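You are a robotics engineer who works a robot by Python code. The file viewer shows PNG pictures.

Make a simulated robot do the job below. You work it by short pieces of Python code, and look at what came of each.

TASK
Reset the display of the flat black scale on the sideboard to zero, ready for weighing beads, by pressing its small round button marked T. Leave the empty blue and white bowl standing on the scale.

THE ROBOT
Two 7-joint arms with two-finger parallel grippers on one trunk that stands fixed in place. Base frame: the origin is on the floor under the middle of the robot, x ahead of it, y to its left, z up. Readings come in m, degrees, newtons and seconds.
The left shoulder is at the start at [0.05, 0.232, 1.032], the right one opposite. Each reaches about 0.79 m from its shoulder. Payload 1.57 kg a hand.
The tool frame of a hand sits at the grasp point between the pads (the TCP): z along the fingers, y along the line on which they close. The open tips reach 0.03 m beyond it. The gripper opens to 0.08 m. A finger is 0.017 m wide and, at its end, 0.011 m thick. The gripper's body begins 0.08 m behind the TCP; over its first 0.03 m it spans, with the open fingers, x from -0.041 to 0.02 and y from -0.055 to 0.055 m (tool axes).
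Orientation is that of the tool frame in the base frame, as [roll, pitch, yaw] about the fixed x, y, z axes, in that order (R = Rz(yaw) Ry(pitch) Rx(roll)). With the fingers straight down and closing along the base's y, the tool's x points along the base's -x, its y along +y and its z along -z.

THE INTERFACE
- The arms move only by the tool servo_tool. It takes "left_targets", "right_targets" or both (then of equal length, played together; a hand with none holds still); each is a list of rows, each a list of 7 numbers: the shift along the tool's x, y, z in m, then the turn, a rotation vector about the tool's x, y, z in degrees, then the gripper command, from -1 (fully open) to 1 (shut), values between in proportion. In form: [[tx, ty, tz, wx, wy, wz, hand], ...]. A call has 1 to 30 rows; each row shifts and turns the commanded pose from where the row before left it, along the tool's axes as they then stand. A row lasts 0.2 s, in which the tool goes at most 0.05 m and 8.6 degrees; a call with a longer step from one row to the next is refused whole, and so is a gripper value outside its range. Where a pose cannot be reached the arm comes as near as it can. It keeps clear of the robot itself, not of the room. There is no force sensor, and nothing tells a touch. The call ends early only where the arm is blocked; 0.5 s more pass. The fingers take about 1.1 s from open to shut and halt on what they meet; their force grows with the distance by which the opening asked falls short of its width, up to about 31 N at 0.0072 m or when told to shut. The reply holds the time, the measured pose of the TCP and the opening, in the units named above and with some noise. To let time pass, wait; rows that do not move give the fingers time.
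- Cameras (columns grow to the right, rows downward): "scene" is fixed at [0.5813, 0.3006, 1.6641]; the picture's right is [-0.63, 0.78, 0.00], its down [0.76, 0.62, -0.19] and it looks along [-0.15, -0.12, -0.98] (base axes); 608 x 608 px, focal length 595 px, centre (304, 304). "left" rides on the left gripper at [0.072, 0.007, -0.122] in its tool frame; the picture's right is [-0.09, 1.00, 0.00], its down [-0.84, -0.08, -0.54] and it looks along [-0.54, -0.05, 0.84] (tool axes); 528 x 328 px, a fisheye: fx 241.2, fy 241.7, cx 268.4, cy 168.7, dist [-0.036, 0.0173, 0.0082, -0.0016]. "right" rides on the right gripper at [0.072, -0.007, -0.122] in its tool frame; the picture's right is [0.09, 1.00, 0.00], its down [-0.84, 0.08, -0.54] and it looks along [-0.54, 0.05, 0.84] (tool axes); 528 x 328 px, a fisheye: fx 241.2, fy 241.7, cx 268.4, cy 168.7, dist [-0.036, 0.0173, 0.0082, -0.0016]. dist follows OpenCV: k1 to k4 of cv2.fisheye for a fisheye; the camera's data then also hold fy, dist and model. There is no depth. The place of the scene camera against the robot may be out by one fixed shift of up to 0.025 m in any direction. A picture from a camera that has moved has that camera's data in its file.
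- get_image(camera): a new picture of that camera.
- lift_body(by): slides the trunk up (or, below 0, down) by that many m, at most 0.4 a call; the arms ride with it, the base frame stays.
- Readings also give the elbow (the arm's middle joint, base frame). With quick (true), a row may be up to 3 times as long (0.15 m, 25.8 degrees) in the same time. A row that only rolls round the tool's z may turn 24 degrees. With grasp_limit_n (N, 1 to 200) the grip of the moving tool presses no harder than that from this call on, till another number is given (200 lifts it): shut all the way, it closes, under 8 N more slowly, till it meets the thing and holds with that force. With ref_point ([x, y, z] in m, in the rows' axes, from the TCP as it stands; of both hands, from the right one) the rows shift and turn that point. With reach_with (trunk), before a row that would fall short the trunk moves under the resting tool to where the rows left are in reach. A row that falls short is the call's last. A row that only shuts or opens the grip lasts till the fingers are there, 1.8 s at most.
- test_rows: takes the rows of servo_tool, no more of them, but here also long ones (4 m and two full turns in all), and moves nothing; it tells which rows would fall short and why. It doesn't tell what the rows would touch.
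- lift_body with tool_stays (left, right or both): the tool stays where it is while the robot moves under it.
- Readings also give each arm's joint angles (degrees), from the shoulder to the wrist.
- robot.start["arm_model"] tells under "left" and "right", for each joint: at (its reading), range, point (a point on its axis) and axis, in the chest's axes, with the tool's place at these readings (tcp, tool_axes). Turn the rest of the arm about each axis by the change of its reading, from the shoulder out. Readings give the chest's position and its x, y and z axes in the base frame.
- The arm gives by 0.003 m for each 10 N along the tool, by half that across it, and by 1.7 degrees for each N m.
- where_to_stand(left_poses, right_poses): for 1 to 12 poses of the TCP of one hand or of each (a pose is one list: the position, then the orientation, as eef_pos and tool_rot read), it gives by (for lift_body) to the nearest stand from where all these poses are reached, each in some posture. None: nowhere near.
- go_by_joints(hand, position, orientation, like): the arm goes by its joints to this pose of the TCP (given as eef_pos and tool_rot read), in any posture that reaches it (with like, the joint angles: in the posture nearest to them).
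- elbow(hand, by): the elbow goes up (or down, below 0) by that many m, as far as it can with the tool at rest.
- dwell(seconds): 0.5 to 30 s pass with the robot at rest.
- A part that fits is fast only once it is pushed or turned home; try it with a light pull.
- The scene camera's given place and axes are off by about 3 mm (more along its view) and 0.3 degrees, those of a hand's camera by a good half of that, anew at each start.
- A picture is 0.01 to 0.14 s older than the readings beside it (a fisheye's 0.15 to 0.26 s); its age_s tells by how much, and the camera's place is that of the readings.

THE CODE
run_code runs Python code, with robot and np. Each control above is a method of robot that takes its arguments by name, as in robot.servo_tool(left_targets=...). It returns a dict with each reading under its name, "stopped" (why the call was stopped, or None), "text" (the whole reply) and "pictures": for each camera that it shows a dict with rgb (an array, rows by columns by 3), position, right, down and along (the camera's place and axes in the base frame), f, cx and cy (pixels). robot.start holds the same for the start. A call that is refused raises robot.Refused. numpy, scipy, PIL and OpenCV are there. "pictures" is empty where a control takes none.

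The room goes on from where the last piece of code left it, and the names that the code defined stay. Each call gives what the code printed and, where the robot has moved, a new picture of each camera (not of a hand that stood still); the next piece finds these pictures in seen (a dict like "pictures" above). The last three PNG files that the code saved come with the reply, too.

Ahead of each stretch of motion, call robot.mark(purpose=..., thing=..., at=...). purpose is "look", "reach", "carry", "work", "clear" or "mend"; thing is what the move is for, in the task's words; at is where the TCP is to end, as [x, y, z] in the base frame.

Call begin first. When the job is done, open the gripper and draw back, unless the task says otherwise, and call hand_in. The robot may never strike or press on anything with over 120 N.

Request:
begin()

```text
The code runs in /workdir/runs/start0.
clock: 0.0
left_eef_pos: [0.3309, 0.4337, 1.061]
left_tool_rot: [179.9, 0.0, -179.9]
left_grip_width: 0.0798
left_joint angles: [110.8, -14.2, 66.0, 95.4, 64.8, 115.2, 88.7]
left_elbow: [0.3184, 0.1791, 1.1424]
right_eef_pos: [0.4089, 0.0462, 1.0847]
right_tool_rot: [180.0, 0.0, -180.0]
right_grip_width: 0.0803
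right_joint angles: [116.8, -4.4, -73.1, 59.0, -72.8, 115.2, -108.7]
right_elbow: [0.3087, -0.1905, 1.17]
trunk travel left (down, up): [-0.2, 0.243]
chest position: [0.0004, 0.0008, 1.0328]
chest axes: [[1.0, 0.0004, 0.0], [-0.0004, 1.0, 0.0], [0.0, 0.0, 1.0]]
at 0 s; pictures: scene, right, left
```

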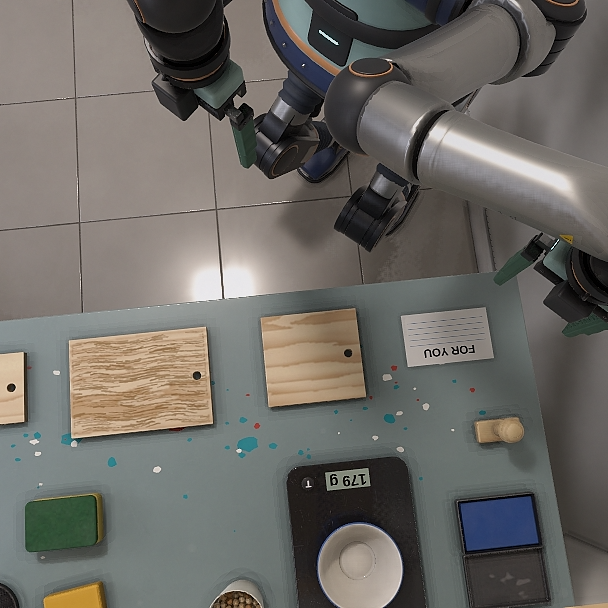

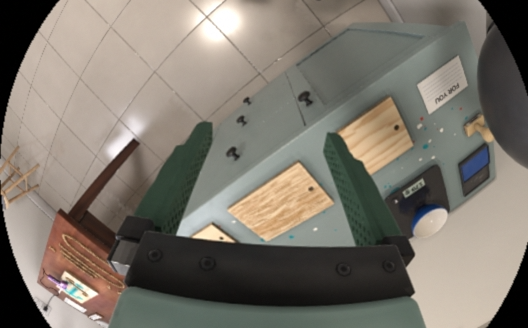

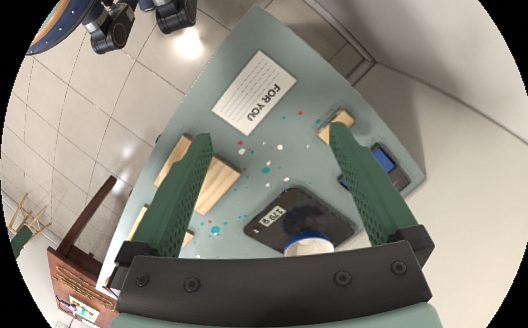

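```python
import cv2
from PIL import Image
S=robot.start
print(S.keys())
for k,v in S.items():
    if k not in('pictures','text','arm_model'): print(k,v)
P=S['pictures']
for c in P:
    print(c,{k:v for k,v in P[c].items() if k!='rgb'})
def crop(rgb,x0,y0,x1,y1,s,name):
    im=Image.fromarray(rgb[y0:y1,x0:x1]).resize(((x1-x0)*s,(y1-y0)*s),Image.BICUBIC); im.save(name)
crop(P['scene']['rgb'],270,440,430,608,6,'a.png')
crop(P['left']['rgb'],230,170,370,270,7,'b.png')
crop(P['right']['rgb'],370,150,470,250,8,'c.png')
print(S['arm_model'])
```

```text
dict_keys(['stopped', 'text', 'clock', 'left_eef_pos', 'left_tool_rot', 'left_grip_width', 'left_joint angles', 'left_elbow', 'right_eef_pos', 'right_tool_rot', 'right_grip_width', 'right_joint angles', 'right_elbow', 'trunk travel left (down, up)', 'chest position', 'chest axes', 'pictures', 'arm_model'])
stopped None
clock 0.0
left_eef_pos [0.3309, 0.4337, 1.061]
left_tool_rot [179.9, 0.0, -179.9]
left_grip_width 0.0798
left_joint angles [110.8, -14.2, 66.0, 95.4, 64.8, 115.2, 88.7]
left_elbow [0.3184, 0.1791, 1.1424]
right_eef_pos [0.4089, 0.0462, 1.0847]
right_tool_rot [180.0, 0.0, -180.0]
right_grip_width 0.0803
right_joint angles [116.8, -4.4, -73.1, 59.0, -72.8, 115.2, -108.7]
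right_elbow [0.3087, -0.1905, 1.17]
trunk travel left (down, up) [-0.2, 0.243]
chest position [0.0004, 0.0008, 1.0328]
chest axes [[1.0, 0.0004, 0.0], [-0.0004, 1.0, 0.0], [0.0, 0.0, 1.0]]
scene {'position': array([0.5813, 0.3006, 1.6641]), 'right': array([-0.6312,  0.7756,  0.    ]), 'down': array([ 0.761 ,  0.6193, -0.1931]), 'along': array([-0.1498, -0.1219, -0.9812]), 'f': 595.4, 'cx': 304.0, 'cy': 304.0, 'age_s': 0.086}
right {'position': array([0.3355, 0.0391, 1.2066]), 'right': array([-9.330e-02,  9.956e-01, -5.000e-04]), 'down': array([0.8367, 0.0787, 0.5419]), 'along': array([ 0.5396,  0.0501, -0.8405]), 'f': 241.2, 'cx': 268.4, 'cy': 168.7, 'fy': 241.7, 'dist': array([-0.036 ,  0.0173,  0.0082, -0.0016]), 'model': 'fisheye', 'age_s': 0.229}
left {'position': array([0.258 , 0.4402, 1.1833]), 'right': array([9.090e-02, 9.958e-01, 9.000e-04]), 'down': array([ 0.8366, -0.0769,  0.5423]), 'along': array([ 0.5401, -0.0485, -0.8401]), 'f': 241.2, 'cx': 268.4, 'cy': 168.7, 'fy': 241.7, 'dist': array([-0.036 ,  0.0173,  0.0082, -0.0016]), 'model': 'fisheye', 'age_s': 0.247}
{'left': {'at': [110.8, -14.18, 66.02, 95.37, 64.77, 115.16, 88.75], 'range': [[-66.0, 170.0], [-23.0, 147.0], [-147.0, 147.0], [2.0, 144.0], [-164.0, 164.0], [-115.0, 115.0], [-172.0, 172.0]], 'point': [[0.05, 0.1677, 0.0], [0.05, 0.2321, 0.0], [0.1301, 0.2105, 0.0304], [0.3182, 0.1777, 0.1106], [0.3345, 0.257, 0.1571], [0.3306, 0.4324, 0.2395], [0.3306, 0.4324, 0.1845]], 'axis': [[0.0, -1.0, 0.0], [-0.3551, 0.0, 0.9348], [-0.9063, 0.2449, -0.3443], [-0.4175, -0.3941, 0.8188], [0.0203, -0.9049, -0.4252], [-0.9997, -0.0224, -0.0001], [-0.0001, 0.0, 1.0]], 'slides': [False, False, False, False, False, False, False], 'tcp': [0.3306, 0.4324, 0.0295], 'tool_axes': [[-1.0, -0.0006, -0.0001], [-0.0006, 1.0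, 0.0], [0.0001, 0.0, -1.0]]}, 'right': {'at': [116.78, -4.4, -73.11, 58.99, -72.77, 115.16, -108.72], 'range': [[-66.0, 170.0], [-23.0, 147.0], [-147.0, 147.0], [2.0, 144.0], [-164.0, 164.0], [-115.0, 115.0], [-172.0, 172.0]], 'point': [[0.05, -0.1677, 0.0], [0.05, -0.2321, 0.0], [0.1286, -0.2253, 0.0397], [0.3082, -0.1904, 0.1368], [0.352, -0.1207, 0.181], [0.4082, 0.0454, 0.2634], [0.4082, 0.0454, 0.2084]], 'axis': [[0.0, -1.0, 0.0], [0.4505, 0.0, -0.8928], [0.8901, 0.0768, 0.4492], [-0.4112, -0.2897, 0.8643], [0.2902, 0.8572, 0.4254], [-0.9471, 0.3209, -0.0003], [0.0004, 0.0001, -1.0]], 'slides': [False, False, False, False, False, False, False], 'tcp': [0.4083, 0.0454, 0.0534], 'tool_axes': [[-1.0, -0.0002, -0.0004], [-0.0002, 1.0, 0.0001], [0.0004, 0.0001, -1.0]]}}
at 0 s; pictures: a.png, b.png, c.png
```

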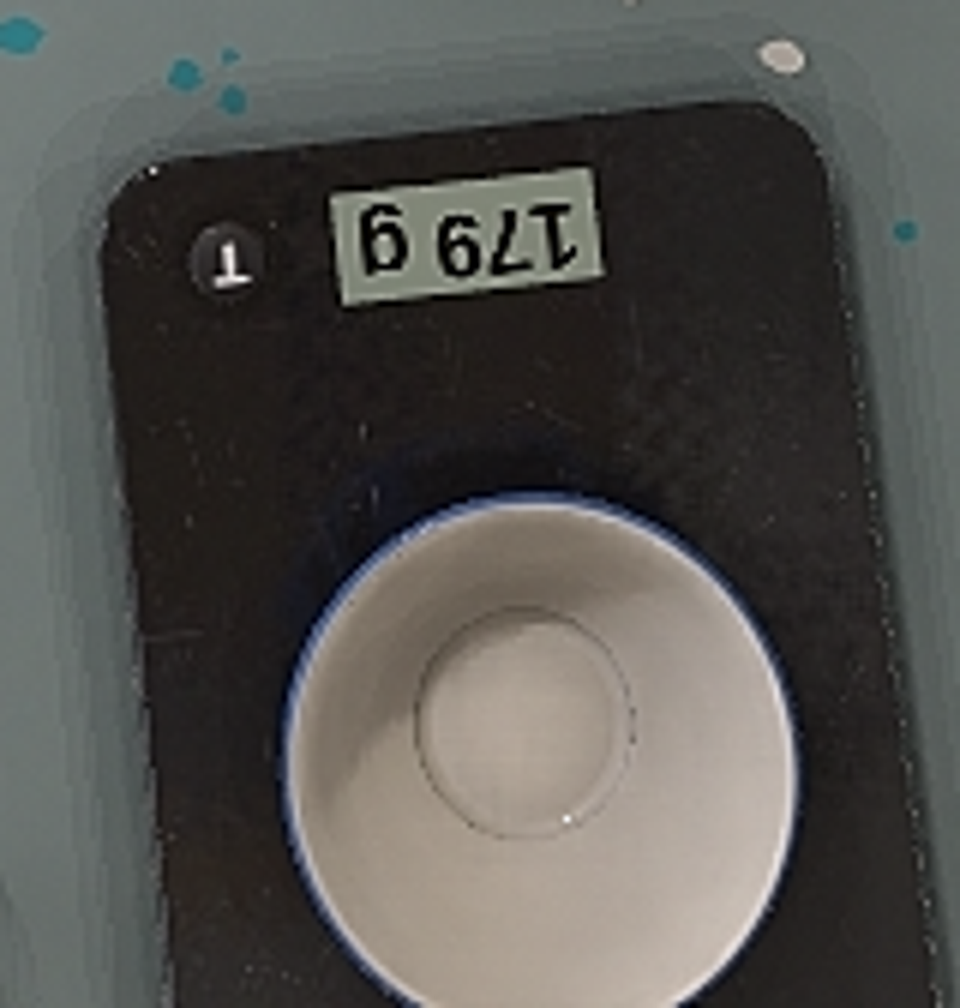

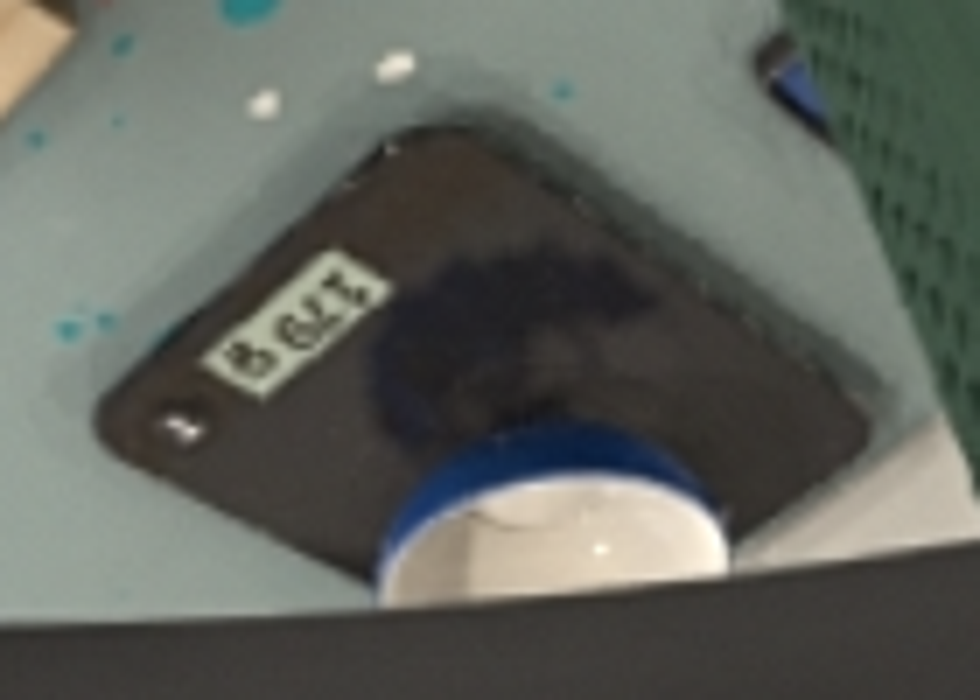

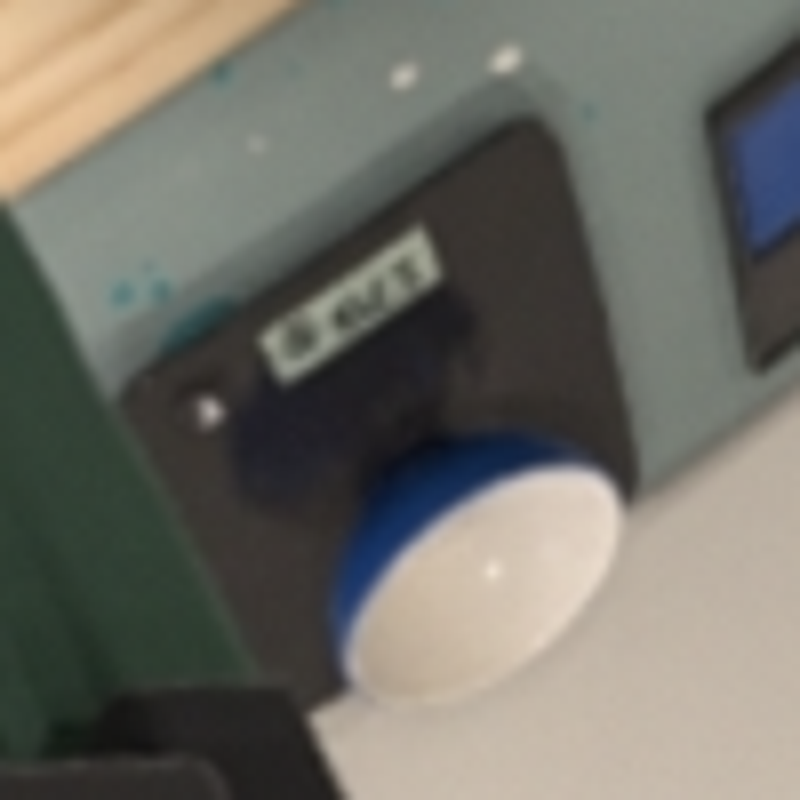

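```python
from scipy.spatial.transform import Rotation as Rot
def ray(p,u,v):
    if p.get('model')=='fisheye':
        K=np.array([[p['f'],0,p['cx']],[0,p['fy'],p['cy']],[0,0,1]])
        xy=cv2.fisheye.undistortPoints(np.array([[[u,v]]],float),K,np.array(p['dist'],float))[0,0]
    else: xy=[(u-p['cx'])/p['f'],(v-p['cy'])/p['f']]
    d=xy[0]*np.array(p['right'])+xy[1]*np.array(p['down'])+np.array(p['along'])
    return np.array(p['position']),d/np.linalg.norm(d)
def proj(p,X):
    d=np.array(X)-p['position']; c=np.array([d@p['right'],d@p['down'],d@p['along']])
    if p.get('model')=='fisheye':
        r=np.hypot(c[0],c[1]); th=np.arctan2(r,c[2]); k=p['dist']
        td=th*(1+k[0]*th**2+k[1]*th**4+k[2]*th**6+k[3]*th**8)
        return np.array([p['cx']+p['f']*td*c[0]/r,p['cy']+p['fy']*td*c[1]/r])
    return np.array([p['cx']+p['f']*c[0]/c[2],p['cy']+p['f']*c[1]/c[2]])
def tri(rs):
    A=np.zeros((3,3));b=np.zeros(3)
    for o,d in rs:
        M=np.eye(3)-np.outer(d,d);A+=M;b+=M@o
    X=np.linalg.solve(A,b)
    return X,[round(float(np.linalg.norm(np.cross(X-o,d))),4) for o,d in rs]
def onz(p,u,v,z):
    o,d=ray(p,u,v); return o+d*(z-o[2])/d[2]
sc=lambda x,y:(270+x/6-.5,440+y/6-.5)
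lf=lambda x,y:(230+x/7-.5,170+y/7-.5)
rt=lambda x,y:(370+x/8-.5,150+y/8-.5)
pts={'T':((231,266),(182,428),(208,411)),
'd1':((331,194),(200,360),(259,338)),'d2':((343,307),(261,400),(282,387)),'d3':((604,275),(392,287),(443,277)),'d4':((592,167),(336,249),(424,226)),
'white':((782,56),(395,67),(505,59)),'teal':((185,75),(68,329),(123,294)),'teal2':((905,232),(562,92),(587,111))}
for k,(a,b,c) in pts.items():
    r=[ray(P['scene'],*sc(*a)),ray(P['left'],*lf(*b)),ray(P['right'],*rt(*c))]
    print(k,'all',np.round(tri(r)[0],4),tri(r)[1],'LR',np.round(tri(r[1:])[0],4),tri(r[1:])[1], 'SL',np.round(tri(r[:2])[0],4))
```

```text
T all [0.6442 0.3674 0.8233] [0.01, 0.0096, 0.0012] LR [0.6512 0.3753 0.8169] [0.0024, 0.0024] SL [0.645  0.3671 0.8229]
d1 all [0.618  0.3758 0.8203] [0.0104, 0.01, 0.0007] LR [0.6252 0.3842 0.8132] [0.0019, 0.0019] SL [0.6186 0.3755 0.8192]
d2 all [0.6352 0.3929 0.8216] [0.01, 0.0098, 0.0008] LR [0.6426 0.4013 0.8147] [0.0023, 0.0023] SL [0.6357 0.3927 0.8215]
d3 all [0.5916 0.435  0.8219] [0.0105, 0.01, 0.0009] LR [0.5979 0.4445 0.8151] [0.002, 0.002] SL [0.5924 0.4348 0.8209]
d4 all [0.5752 0.419  0.821 ] [0.0111, 0.0109, 0.0008] LR [0.5821 0.4289 0.8133] [0.0026, 0.0026] SL [0.5758 0.4188 0.8207]
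white all [0.5269 0.4398 0.8028] [0.0105, 0.0103, 0.0005] LR [0.5325 0.4496 0.7949] [0.0021, 0.0021] SL [0.5273 0.4397 0.8022]
teal all [0.6189 0.3338 0.8023] [0.0104, 0.0094, 0.0018] LR [0.6246 0.3411 0.7962] [0.0022, 0.0022] SL [0.6205 0.3329 0.8002]
teal2 all [0.5402 0.4861 0.8022] [0.0103, 0.0106, 0.0005] LR [0.547  0.4974 0.7932] [0.0023, 0.0023] SL [0.54   0.4861 0.8034]
at 0 s; pictures: none, as the robot has not moved
```

```python
from scipy.optimize import least_squares
names=list(pts)
def res(x):
    sh=x[:3]; out=[]
    ps=dict(P['scene']); ps['position']=P['scene']['position']+sh
    for i,k in enumerate(names):
        X=x[3+3*i:6+3*i]; a,b,c=pts[k]
        out+=list(proj(ps,X)-sc(*a))+list(proj(P['left'],X)-lf(*b))+list(proj(P['right'],X)-rt(*c))
    return np.r_[out,sh/0.02]
x0=np.r_[0,0,0,np.concatenate([tri([ray(P['left'],*lf(*pts[k][1])),ray(P['right'],*rt(*pts[k][2]))])[0] for k in names])]
f=least_squares(res,x0); print('shift',f.x[:3],'rms',np.sqrt(np.mean(f.fun**2)))
for i,k in enumerate(names): print(k,np.round(f.x[3+3*i:6+3*i],4))
shift=f.x[:3]; PS=dict(P['scene']); PS['position']=P['scene']['position']+shift
for z in (0.86,0.87,0.88):
    c=onz(PS,*sc(540,757),z); e=onz(PS,*sc(280,757),z); print('bowl',c,np.linalg.norm(c-e),proj(P['left'],c),proj(P['right'],c))
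print('button dia',np.linalg.norm(onz(PS,*sc(190,262),.817)-onz(PS,*sc(268,262),.817)))
def Rof(rpy): return Rot.from_euler('xyz',rpy,degrees=True)
def toolR(tilt,yaw): return Rot.from_euler('z',yaw,degrees=True)*Rot.from_euler('y',-tilt,degrees=True)*Rof([180,0,180])
def rows_from(poses,grips):
    rows=[]
    for (p0,R0),(p1,R1),g in zip(poses[:-1],poses[1:],grips):
        rows.append([*map(float,R0.inv().apply(p1-p0)),*map(float,(R0.inv()*R1).as_rotvec(degrees=True)),float(g)])
    return rows
def line(p0,R0,p1,R1,n,smooth=True):
    w=(R0.inv()*R1).as_rotvec(); out=[]
    for i in range(n+1):
        s=i/n
        if smooth: s=s*s*(3-2*s)
        out.append((p0+(p1-p0)*s,R0*Rot.from_rotvec(w*s)))
    return out
B=np.array([0.651,0.375,0.817])
EDGE=np.array([0.007,0,0.03])
p0=np.array(S['left_eef_pos']);R0=Rof(S['left_tool_rot'])
for tilt in (10,15,20,25):
  for yaw in (0,13):
    R1=toolR(tilt,yaw); ph=B+[0,0,0.05]-R1.apply(EDGE); pe=B+[0,0,-0.005]-R1.apply(EDGE)
    ps=line(p0,R0,ph,R1,14)+line(ph,R1,pe,R1,3)[1:]
    r=robot.test_rows(left_targets=rows_from(ps,[1]*30))
    print(tilt,yaw,np.round(R1.apply([0,0,1]),2),r['text'])
```

```text
shift [0.00774354 0.01763039 0.00930965] rms 0.585224075281806
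T [0.6515 0.3759 0.8168]
d1 [0.6247 0.3842 0.8139]
d2 [0.6425 0.4018 0.8151]
d3 [0.5987 0.4446 0.8148]
d4 [0.5816 0.428  0.8144]
white [0.5325 0.4495 0.7955]
teal [0.6258 0.3415 0.7954]
teal2 [0.5464 0.4969 0.7946]
bowl [0.68503506 0.48805005 0.86      ] 0.055530638105681956 [307.79979683 250.36652765] [430.01570057 223.38173131]
bowl [0.68385495 0.4859623  0.87      ] 0.05484794841303717 [307.36571238 253.69683012] [431.32286072 225.77634829]
bowl [0.68267484 0.48387455 0.88      ] 0.05416525872039253 [306.91317495 257.11313905] [432.65062427 228.22867868]
button dia 0.017991415003579165
10 0 [ 0.17  0.   -0.98] left hand would fall short: row 13, 14 (row 13: joint 4 at its end (1 is at the shoulder); short by 0.004 m and 0.0 degrees; no clear posture reaches the last pose from here; it does with the tool turned by [10.0, -11.0, 2.0] degrees about the base axes; with reach_with the robot looks for a place from which the rows are in reach)
10 13 [ 0.17  0.04 -0.98] left hand would fall short: row 14 (row 14: joint 7 at its end (1 is at the shoulder); short by 0.007 m and 0.0 degrees; no clear posture reaches the last pose from here; it does with the tool turned by [3.0, -15.0, 0.0] degrees about the base axes; with reach_with the robot looks for a place from which the rows are in reach)
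15 0 [ 0.26  0.   -0.97] every row is in reach
15 13 [ 0.25  0.06 -0.97] every row is in reach
20 0 [ 0.34  0.   -0.94] every row is in reach
20 13 [ 0.33  0.08 -0.94] every row is in reach
25 0 [ 0.42  0.   -0.91] every row is in reach
25 13 [ 0.41  0.1  -0.91] every row is in reach
at 0 s; pictures: scene
```

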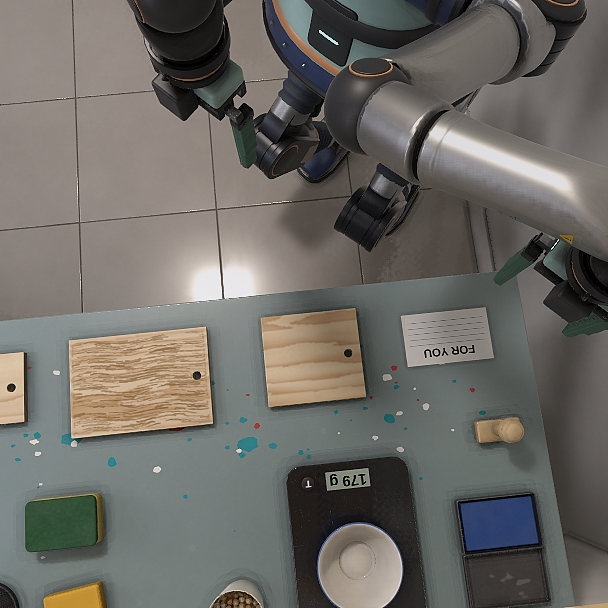

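```python
B=np.array([0.6515,0.376,0.817])
R1=toolR(20,8); ph=B+[0,0,0.05]-R1.apply(EDGE)
n=14
ps=line(p0,R0,ph,R1,n)
# slight arch so that the hand comes in from above
ps=[(p+np.array([0,0,0.03*np.sin(np.pi*(lambda s:s*s*(3-2*s))(i/n))]),R) for i,(p,R) in enumerate(ps)]
grips=[min(1,-1+2*(i+1)/9) for i in range(n)]
rows=rows_from(ps,grips)
print(max(np.linalg.norm(r[:3]) for r in rows), robot.test_rows(left_targets=rows)['text'])
robot.mark(purpose='reach',thing='small round button marked T on the scale',at=[float(v) for v in ph])
r=robot.servo_tool(left_targets=rows)
print(r['text'],ph,R1.as_euler('xyz',degrees=True))
```

```text
0.03922869911346547 every row is in reach
clock: 3.3
left_eef_pos: [0.6465, 0.3749, 0.8974]
left_tool_rot: [179.9, 19.9, -172.3]
left_grip_width: 0.0
left_joint angles: [97.3, -9.7, 91.0, 48.3, 95.1, 78.0, 148.2]
left_elbow: [0.3417, 0.2026, 1.0707]
right_eef_pos: [0.4089, 0.0461, 1.0848]
right_tool_rot: [180.0, 0.0, -180.0]
right_grip_width: 0.0803
right_joint angles: [116.8, -4.4, -73.1, 59.0, -72.8, 115.2, -108.7]
right_elbow: [0.3087, -0.1905, 1.17]
left joints allow a turn about the tool's z of: [320.0, -20.0]
trunk travel left (down, up): [-0.2, 0.243]
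chest position: [0.0004, 0.0008, 1.0328]
chest axes: [[1.0, 0.0, 0.0], [0.0, 1.0, 0.0], [0.0, 0.0, 1.0]] [0.64785308 0.37548746 0.89758492] [ 180.   20. -172.]
at 3 s; pictures: scene, left
```

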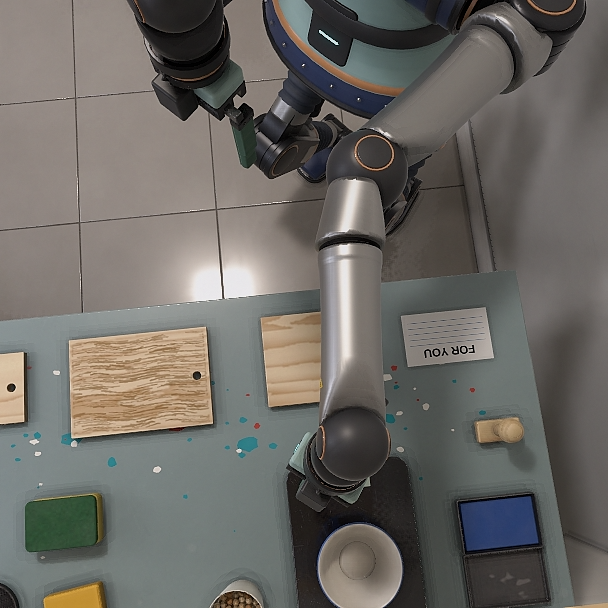

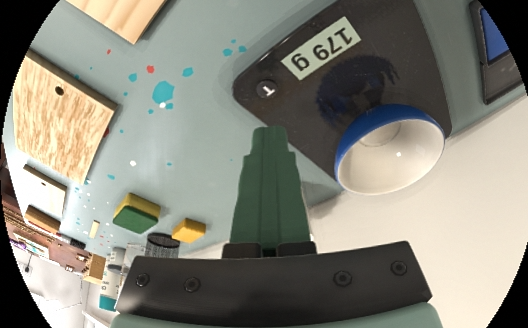

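```python
H=robot.get_image(camera='left'); 
print(H.keys()); Hh=H['pictures']['left']
print({k:v for k,v in Hh.items() if k!='rgb'})
ims=[Hh['rgb'].astype(float)]+[robot.get_image(camera='left')['pictures']['left']['rgb'].astype(float) for _ in range(3)]
av=np.mean(ims,0).astype(np.uint8)
crop(av,225,10,375,160,7,'a.png')
g=(255*(av/255.)**0.6).astype(np.uint8)
crop(g,240,70,300,160,12,'b.png')
print('pred',proj(Hh,B))
pc=np.array(r['left_eef_pos']);Rc=Rof(r['left_tool_rot'])
for q in [(0.0085,-.011,.03),(0.0085,.011,.03),(0.0085,0,.03),(0,0,.03),(0.0085,0,.02)]: print(q,proj(Hh,pc+Rc.apply(q)))
```

```text
dict_keys(['stopped', 'text', 'taken', 'pictures'])
{'position': array([0.5362, 0.3672, 0.9879]), 'right': array([-0.0454,  0.9985,  0.0307]), 'down': array([0.6079, 0.0032, 0.794 ]), 'along': array([ 0.7927,  0.0547, -0.6071]), 'f': 241.2, 'cx': 268.4, 'cy': 168.7, 'fy': 241.7, 'dist': array([-0.036 ,  0.0173,  0.0082, -0.0016]), 'model': 'fisheye', 'age_s': 0.24}
pred [266.39147594  90.80856574]
(0.0085, -0.011, 0.03) [251.3198364 128.9611547]
(0.0085, 0.011, 0.03) [283.23786952 126.22077895]
(0.0085, 0, 0.03) [267.22738753 127.52866589]
(0, 0, 0.03) [268.39331807 138.62520646]
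(0.0085, 0, 0.02) [267.11239916 133.54510147]
at 3 s; pictures: a.png, b.png
```

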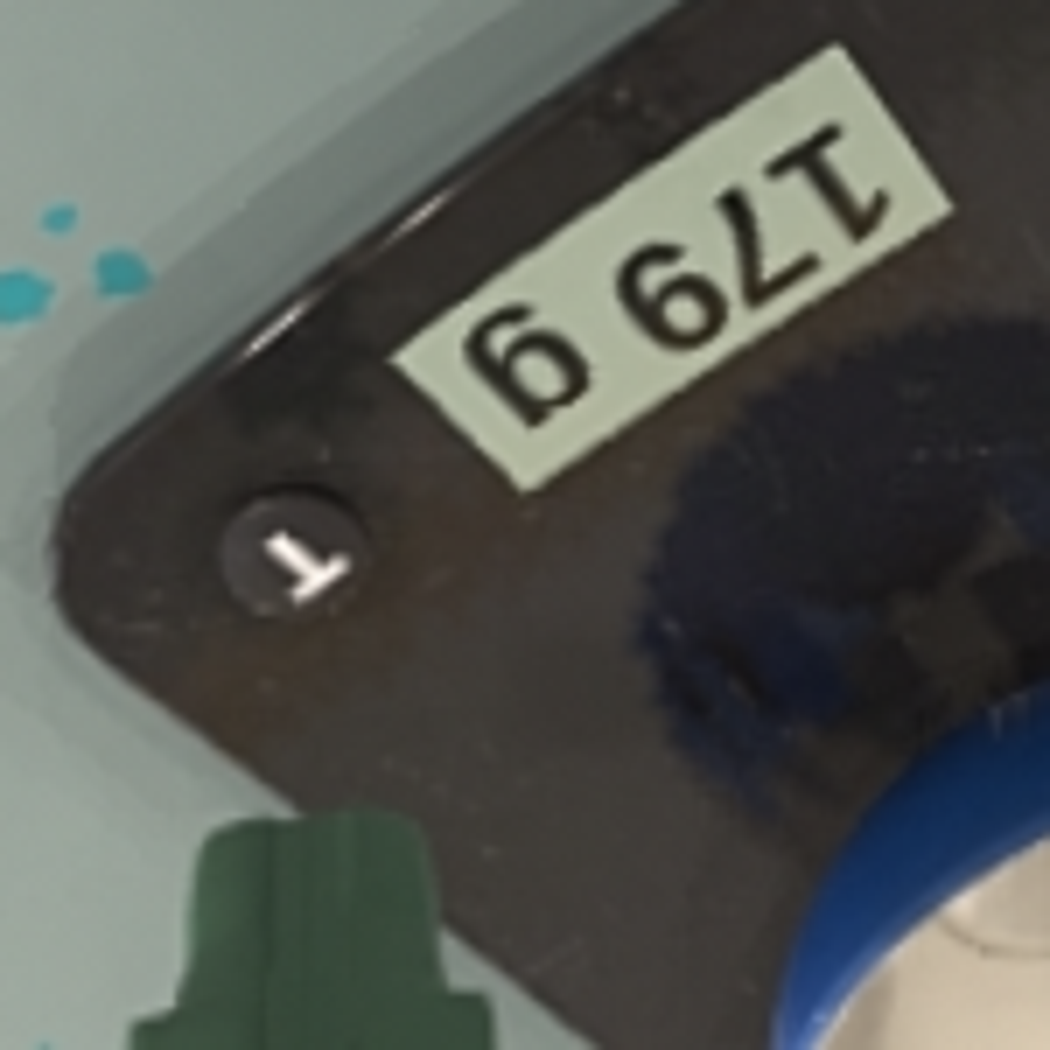

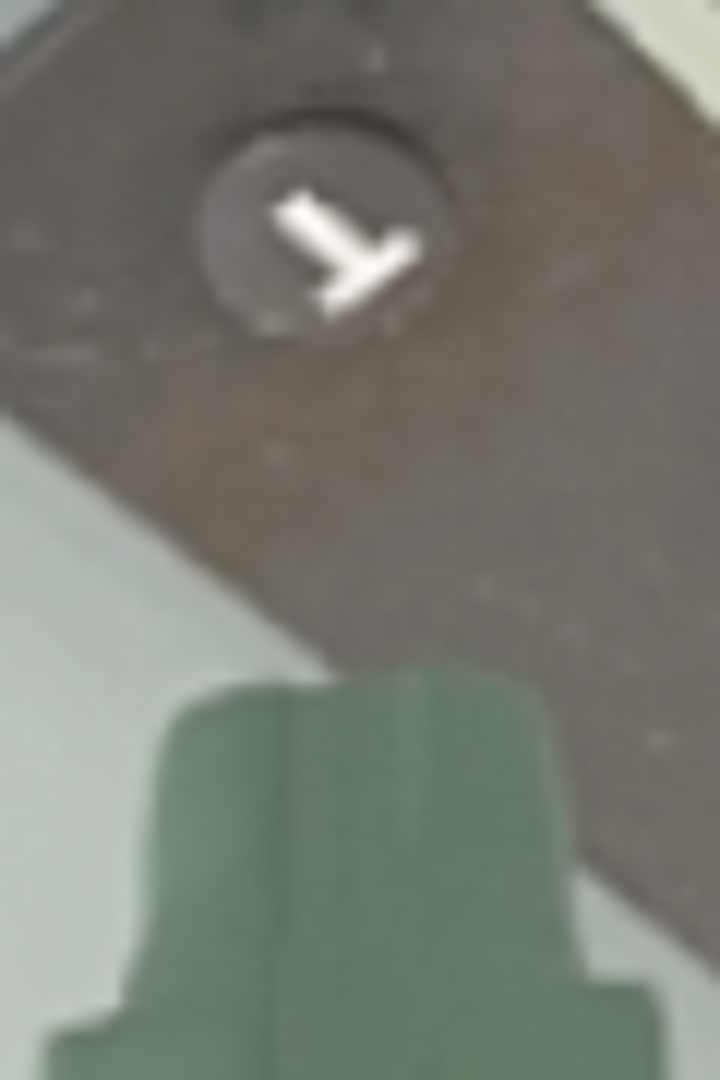

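```python
hv=lambda x,y:(225+x/7-.5,10+y/7-.5)
obsH={'T':hv(306,567),'d1':hv(388,359),'d2':hv(525,495),'d3':hv(954,209),'d4':hv(837,41),'teal':hv(17,297)}
def pert(p,dt,dw):
    M=np.array([p['right'],p['down'],p['along']]).T
    M=Rot.from_matrix(M).as_matrix()
    M2=M@Rot.from_rotvec(dw).as_matrix()
    q=dict(p); q['position']=p['position']+M@dt; q['right'],q['down'],q['along']=M2.T
    return q
def res2(x):
    sh=x[:3]; ps=pert(P['scene'],np.zeros(3),x[3:6]); ps['position']=ps['position']+sh
    pl=pert(P['left'],x[6:9],x[9:12]); phh=pert(Hh,x[6:9],x[9:12]); pr=pert(P['right'],x[12:15],x[15:18])
    out=list(sh/0.015)+list(x[3:6]/0.004)+list(x[6:9]/0.0012)+list(x[9:12]/0.0025)+list(x[12:15]/0.0012)+list(x[15:18]/0.0025)
    for i,k in enumerate(names):
        X=x[18+3*i:21+3*i]; a,b,c=pts[k]
        out+=list((proj(ps,X)-sc(*a))/.4)+list((proj(pl,X)-lf(*b))/.5)+list((proj(pr,X)-rt(*c))/.5)
        if k in obsH: out+=list((proj(phh,X)-obsH[k])/.6)
    out+=list((proj(phh,pc+Rc.apply([0.0085,0,.03]))-[269.1,125.8])/[0.7,1.5])
    return np.array(out)
f2=least_squares(res2,np.r_[shift,np.zeros(15),f.x[3:]],x_scale=0.001)
print(np.round(f2.x[:18],4),np.sqrt(np.mean(f2.fun**2)))
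C=np.linalg.inv(f2.jac.T@f2.jac); sd=np.sqrt(np.diag(C))
for i,k in enumerate(names): print(k,np.round(f2.x[18+3*i:21+3*i],4),np.round(sd[18+3*i:21+3*i],4))
Hc=pert(Hh,f2.x[6:9],f2.x[9:12])
zT=f2.x[20]
Bc=onz(Hc,266.8,88.8,zT); print('button centre',Bc,'edge now',pc+Rc.apply([0.0085,0,.03]))
print('dia',np.linalg.norm(onz(Hc,240+197/12-.5,89,zT)-onz(Hc,240+460/12-.5,88,zT)))
```

```text
[ 0.0047  0.0167  0.0077 -0.0008  0.0006  0.0003 -0.0011  0.0003  0.0011
  0.0019 -0.0008 -0.0007  0.0009  0.0009 -0.0007 -0.0021  0.003   0.0012] 0.4469227527314272
T [0.6484 0.3757 0.8213] [0.0014 0.0006 0.0019]
d1 [0.6217 0.3837 0.8184] [0.0013 0.0006 0.002 ]
d2 [0.6392 0.4012 0.8186] [0.0013 0.0007 0.002 ]
d3 [0.5957 0.4436 0.8191] [0.0011 0.0008 0.0019]
d4 [0.5788 0.4269 0.8184] [0.0011 0.0008 0.0019]
white [0.5301 0.4483 0.8002] [0.0011 0.0009 0.0021]
teal [0.6228 0.3412 0.7999] [0.0013 0.0006 0.002 ]
teal2 [0.5439 0.4954 0.7992] [0.0012 0.001  0.0021]
button centre [0.64690041 0.37471465 0.82128409] edge now [0.6486919  0.37524919 0.86629817]
dia 0.017849034611389758
at 3 s; pictures: none, as the robot has not moved
```

```python
dz=np.array([.010,.014,.011,.006,.003,.002,.0015,.0008])
D=np.array([-0.0017,-0.0004,-dz.sum()])
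rows=[[*map(float,R1.inv().apply(D*d/dz.sum())),0,0,0,1] for d in dz]
robot.mark(purpose='work',thing='small round button marked T on the scale',at=[float(v) for v in pc+D])
r2=robot.servo_tool(left_targets=rows)
print(r2['text'],'aim',pc+D)
H2=robot.get_image(camera='left')['pictures']['left']
crop(H2['rgb'],215,20,405,180,5,'a.png')
```

```text
clock: 5.2
left_eef_pos: [0.6454, 0.3725, 0.8497]
left_tool_rot: [180.0, 19.7, -172.4]
left_grip_width: 0.0
left_joint angles: [92.8, -10.7, 92.8, 50.5, 97.3, 73.4, 146.3]
left_elbow: [0.3422, 0.1991, 1.0432]
right_eef_pos: [0.4086, 0.0461, 1.0848]
right_tool_rot: [180.0, 0.0, -180.0]
right_grip_width: 0.0803
right_joint angles: [116.8, -4.4, -73.1, 59.0, -72.8, 115.2, -108.7]
right_elbow: [0.3087, -0.1905, 1.17]
left joints allow a turn about the tool's z of: [320.0, -20.0]
trunk travel left (down, up): [-0.2, 0.243]
chest position: [0.0002, 0.0007, 1.0328]
chest axes: [[1.0, 0.0, 0.0003], [0.0, 1.0, 0.0002], [-0.0003, -0.0002, 1.0]] aim [0.6448 0.3745 0.8491]
at 5 s; pictures: scene, left, a.png
```

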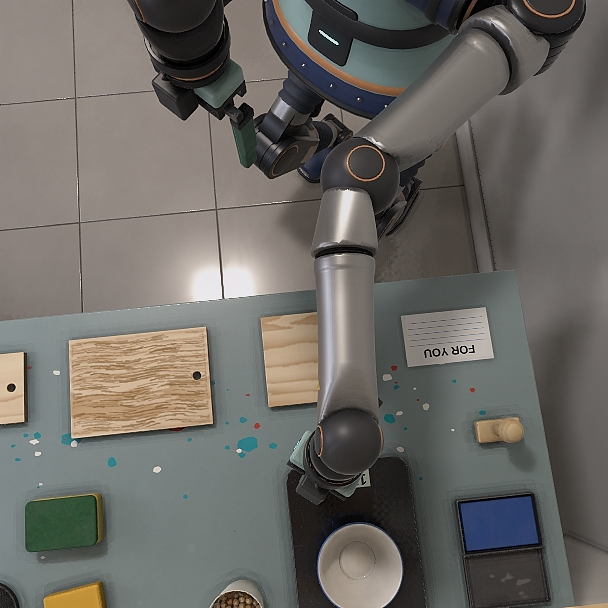

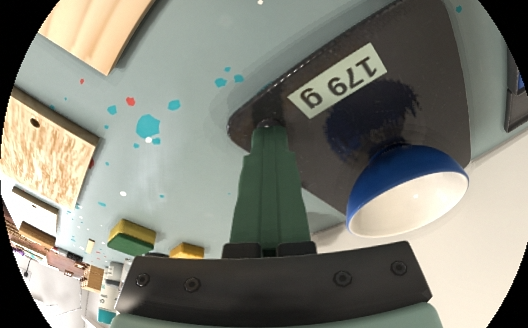

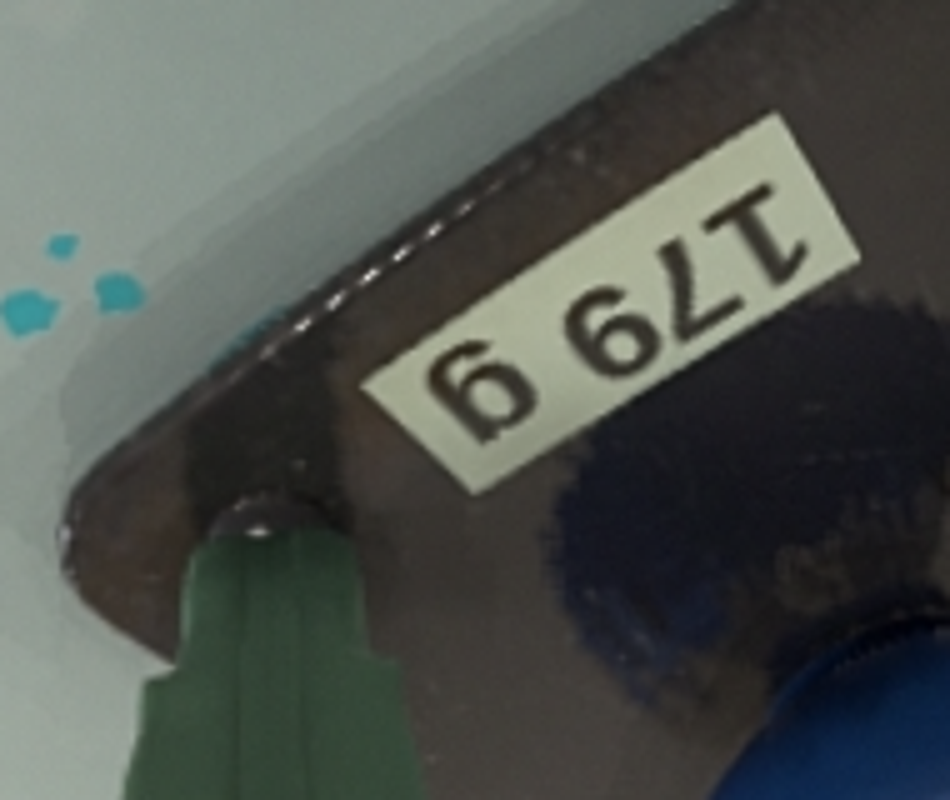

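```python
ims=[robot.get_image(camera='left')['pictures']['left'] for _ in range(4)]
for q in ims: print(q['position'],q['along'])
av2=np.mean([q['rgb'] for q in ims],0).astype(np.uint8)
g=(255*(av2/255.)**0.6).astype(np.uint8)
crop(g,240,95,300,155,14,'b.png')
h2=lambda x,y:(215+x/5-.5,20+y/5-.5)
obs2={'d1':h2(360,385),'d2':h2(474,496),'d3':h2(862,259),'d4':h2(778,111),'teal':h2(30,312)}
H2c=pert(H2,f2.x[6:9],f2.x[9:12])
for k in obs2:
    X=f2.x[18+3*names.index(k):21+3*names.index(k)]
    print(k,np.round(proj(H2c,X),1),np.round(obs2[k],1),tri([ray(Hc,*obsH[k]),ray(H2c,*obs2[k])]))
p2=np.array(r2['left_eef_pos']);R2=Rof(r2['left_tool_rot'])
print('edge',p2+R2.apply([0.0085,0,.03]))
for dzz in (0,-.001,-.002,-.003):
    print(dzz,proj(H2c,Bc+[0,0,dzz]),proj(H2c,Bc+[-.009,-.001,dzz]))
```

```text
[0.5362 0.3672 0.9404] [ 0.7928  0.0562 -0.6069]
[0.5362 0.3672 0.9404] [ 0.7928  0.0562 -0.6069]
[0.5362 0.3672 0.9404] [ 0.7928  0.0562 -0.6069]
[0.5362 0.3672 0.9404] [ 0.7928  0.0562 -0.6069]
d1 [284.6  94.9] [286.5  96.5] (array([0.61868399, 0.38359987, 0.82446549]), [0.0004, 0.0004])
d2 [308.2 117.6] [309.3 118.7] (array([0.63534665, 0.40010667, 0.8243889 ]), [0.0003, 0.0003])
d3 [385.4  69.6] [386.9  71.3] (array([0.59312607, 0.44036052, 0.82635036]), [0.0001, 0.0001])
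d4 [368.2  39.8] [370.1  41.7] (array([0.57616329, 0.42309375, 0.82866906]), [0.0, 0.0])
teal [219.   80.6] [220.5  81.9] (array([0.6206684 , 0.3423757 , 0.80483455]), [0.0006, 0.0006])
edge [0.64749182 0.37277911 0.81859057]
0 [268.16920014 127.79218766] [267.24889931 117.55541988]
-0.001 [268.12388962 126.78510227] [267.20605649 116.56046669]
-0.002 [268.07897432 125.78725363] [267.16362487 115.57536353]
-0.003 [268.03445075 124.79855219] [267.12160008 114.60000018]
at 5 s; pictures: b.png
```

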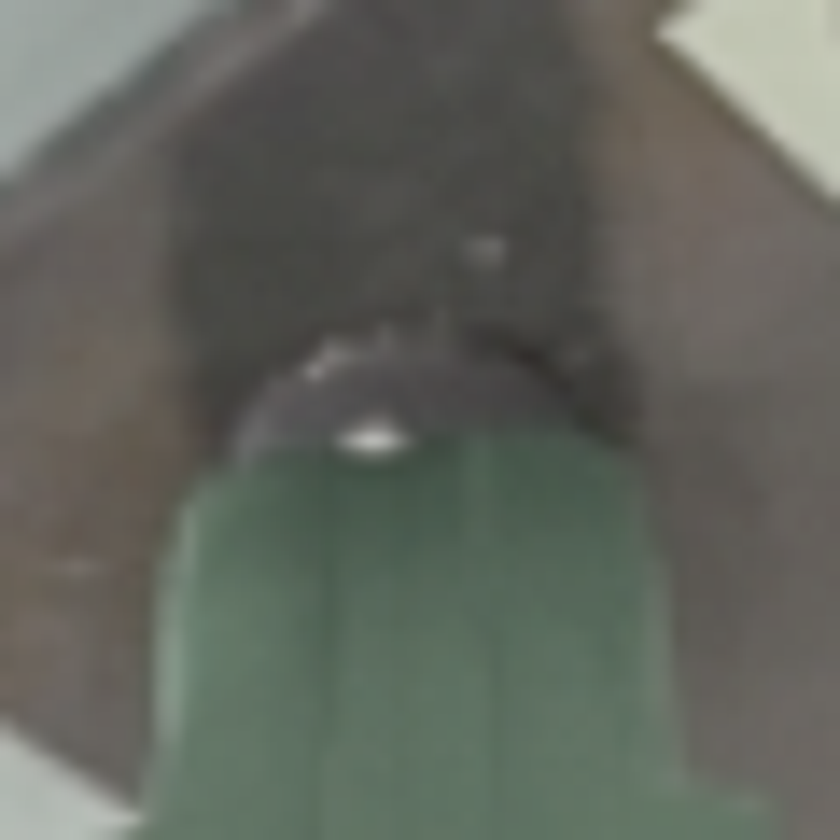

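```python
D2=np.array([0.0005,0.0003,-0.003])
rows=[[*map(float,R1.inv().apply(D2/2)),0,0,0,1]]*2
robot.mark(purpose='work',thing='small round button marked T on the scale',at=[float(v) for v in pc+D+D2])
r3=robot.servo_tool(left_targets=rows)
print(r3['text'],'aim',pc+D+D2)
H3=robot.get_image(camera='left')['pictures']['left']
print(H3['position'],H3['along'])
crop(H3['rgb'],215,20,405,180,5,'a.png')
g=(255*(H3['rgb']/255.)**0.6).astype(np.uint8)
crop(g,240,95,300,155,14,'b.png')
```

```text
clock: 5.7
left_eef_pos: [0.6456, 0.3727, 0.8499]
left_tool_rot: [-180.0, 19.9, -172.3]
left_grip_width: 0.0
left_joint angles: [92.8, -10.5, 92.8, 50.3, 97.3, 73.3, 146.4]
left_elbow: [0.346, 0.1999, 1.0484]
right_eef_pos: [0.4084, 0.0458, 1.085]
right_tool_rot: [180.0, 0.1, -180.0]
right_grip_width: 0.0803
right_joint angles: [116.8, -4.4, -73.1, 59.0, -72.8, 115.2, -108.7]
right_elbow: [0.3087, -0.1905, 1.17]
left joints allow a turn about the tool's z of: [320.0, -20.0]
trunk travel left (down, up): [-0.2, 0.243]
chest position: [-0.0001, 0.0005, 1.0328]
chest axes: [[1.0, 0.0, 0.0007], [0.0, 1.0, 0.0004], [-0.0007, -0.0004, 1.0]] aim [0.6453 0.3748 0.8461]
[0.5363 0.3673 0.9405] [ 0.7936  0.0565 -0.6059]
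at 6 s; pictures: scene, a.png, b.png
```

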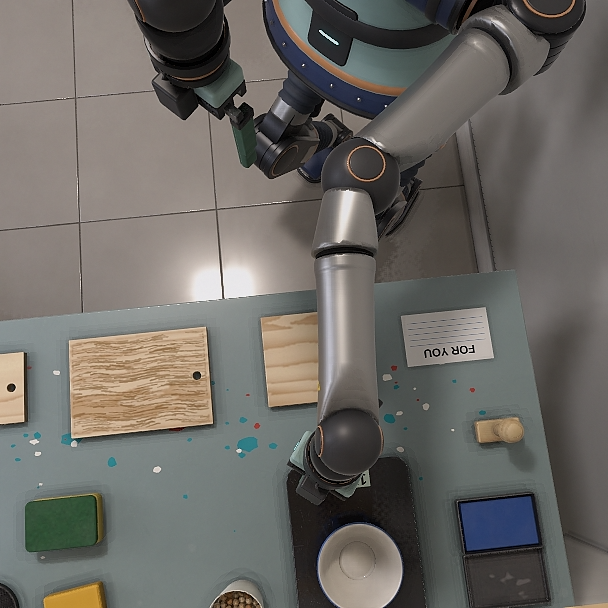

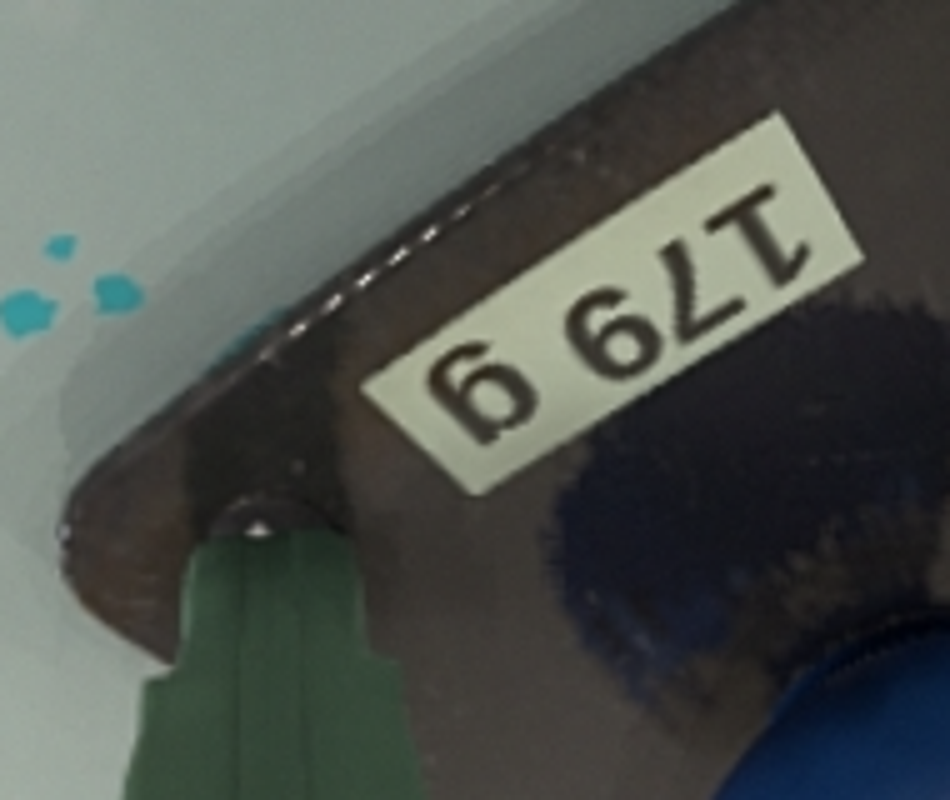

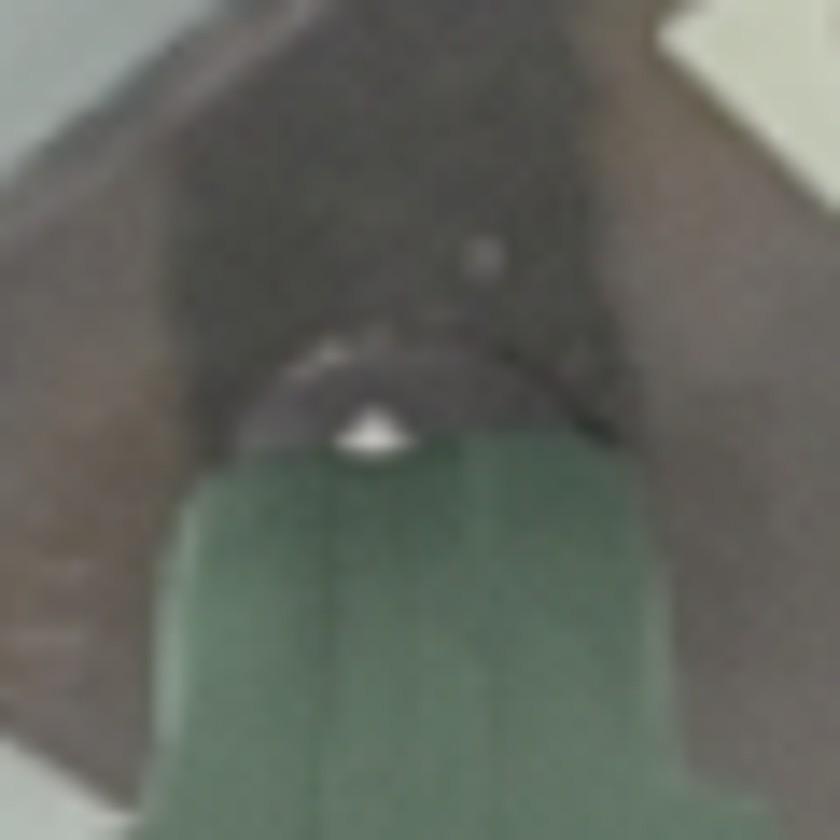

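```python
dz=np.array([.005,.010,.015,.014,.008])
rows=[[*map(float,R1.inv().apply([0,0,d])),0,0,0,1] for d in dz]
robot.mark(purpose='clear',thing='small round button marked T on the scale',at=[float(v) for v in pc+D+D2+[0,0,dz.sum()]])
r4=robot.servo_tool(left_targets=rows)
print(r4['text'])
H4=robot.get_image(camera='left')['pictures']['left']
crop(H4['rgb'],225,10,375,160,6,'a.png')
```

```text
clock: 7.1
left_eef_pos: [0.6456, 0.3719, 0.8984]
left_tool_rot: [-180.0, 19.9, -172.3]
left_grip_width: 0.0
left_joint angles: [97.4, -9.9, 90.9, 48.4, 95.1, 78.1, 148.3]
left_elbow: [0.3405, 0.2026, 1.0692]
right_eef_pos: [0.4088, 0.0462, 1.0848]
right_tool_rot: [180.0, 0.0, -180.0]
right_grip_width: 0.0803
right_joint angles: [116.8, -4.4, -73.1, 58.9, -72.8, 115.2, -108.8]
right_elbow: [0.3087, -0.1905, 1.17]
left joints allow a turn about the tool's z of: [320.0, -20.0]
trunk travel left (down, up): [-0.2, 0.243]
chest position: [0.0004, 0.0008, 1.0328]
chest axes: [[1.0, 0.0, 0.0], [0.0, 1.0, 0.0001], [0.0, -0.0001, 1.0]]
at 7 s; pictures: scene, left, a.png
```

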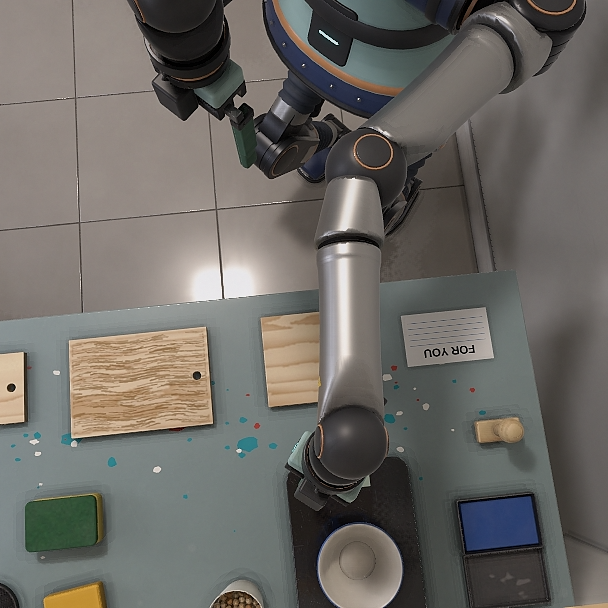

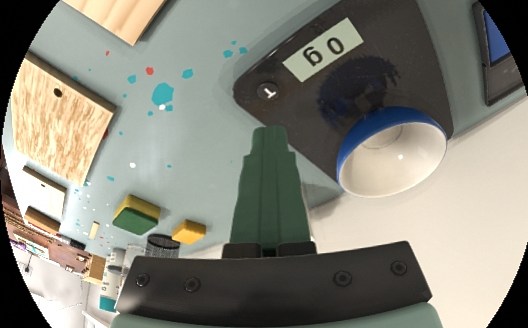

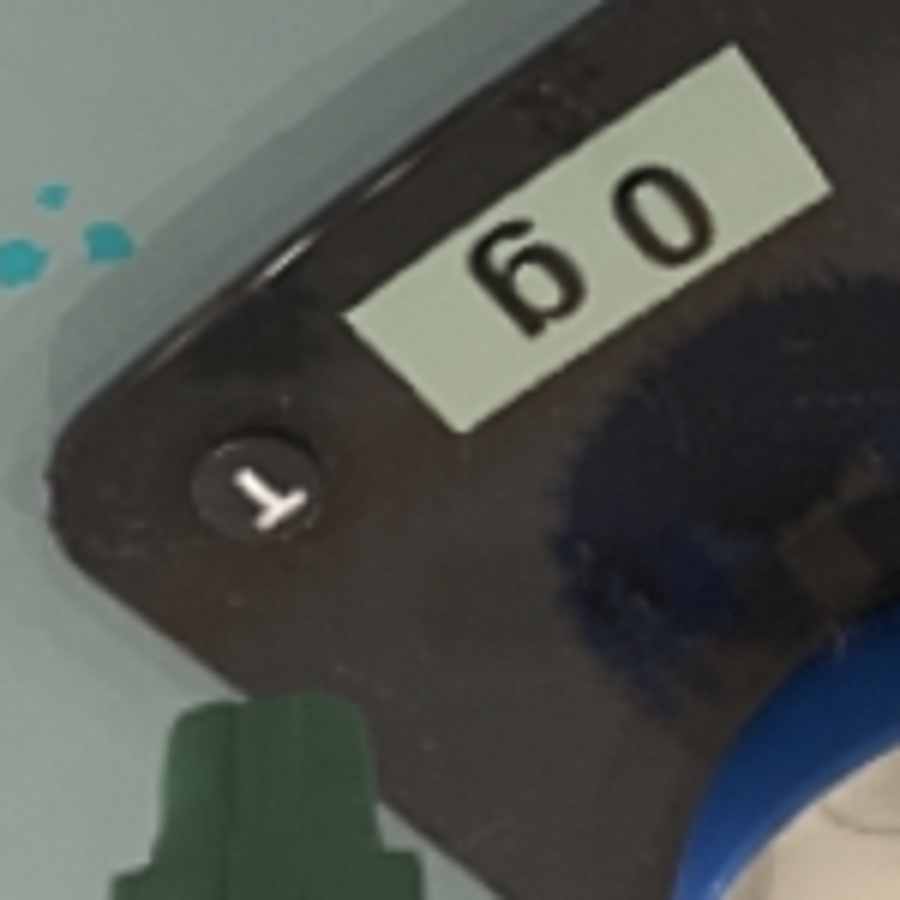

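```python
p4=np.array(r4['left_eef_pos']);R4=Rof(r4['left_tool_rot'])
pe=np.array([0.48,0.40,1.02]); n=9
ps=line(p4,R4,pe,toolR(12,4),n)
grips=[1,1,.6,.2,-.2,-.6,-1,-1,-1]
rows=rows_from(ps,grips)
t=robot.test_rows(left_targets=rows)['text'];print(t)
if 'every row' in t:
    robot.mark(purpose='clear',thing='flat black scale',at=[float(v) for v in pe])
    r5=robot.servo_tool(left_targets=rows); print(r5['text'])
    F=robot.get_image(camera='scene')['pictures']['scene']
    Image.fromarray(np.hstack([P['scene']['rgb'][440:608,270:430],F['rgb'][440:608,270:430]])).resize((1280,672),Image.BICUBIC).save('a.png')
```

```text
every row is in reach
clock: 9.4
left_eef_pos: [0.4818, 0.4013, 1.0184]
left_tool_rot: [-179.7, 12.2, -175.8]
left_grip_width: 0.0798
left_joint angles: [113.7, -19.0, 85.5, 81.7, 80.0, 99.1, 120.1]
left_elbow: [0.3103, 0.1579, 1.1425]
right_eef_pos: [0.4089, 0.0462, 1.0847]
right_tool_rot: [180.0, 0.0, -180.0]
right_grip_width: 0.0803
right_joint angles: [117.2, -4.7, -73.0, 58.2, -72.7, 115.5, -109.1]
right_elbow: [0.3058, -0.1915, 1.1655]
left joints allow a turn about the tool's z of: [320.0, -50.0]
trunk travel left (down, up): [-0.2, 0.243]
chest position: [-0.0006, -0.0005, 1.0288]
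chest axes: [[1.0, 0.0, -0.0001], [0.0, 1.0, 0.0], [0.0001, 0.0, 1.0]]
at 9 s; pictures: scene, left, a.png
```

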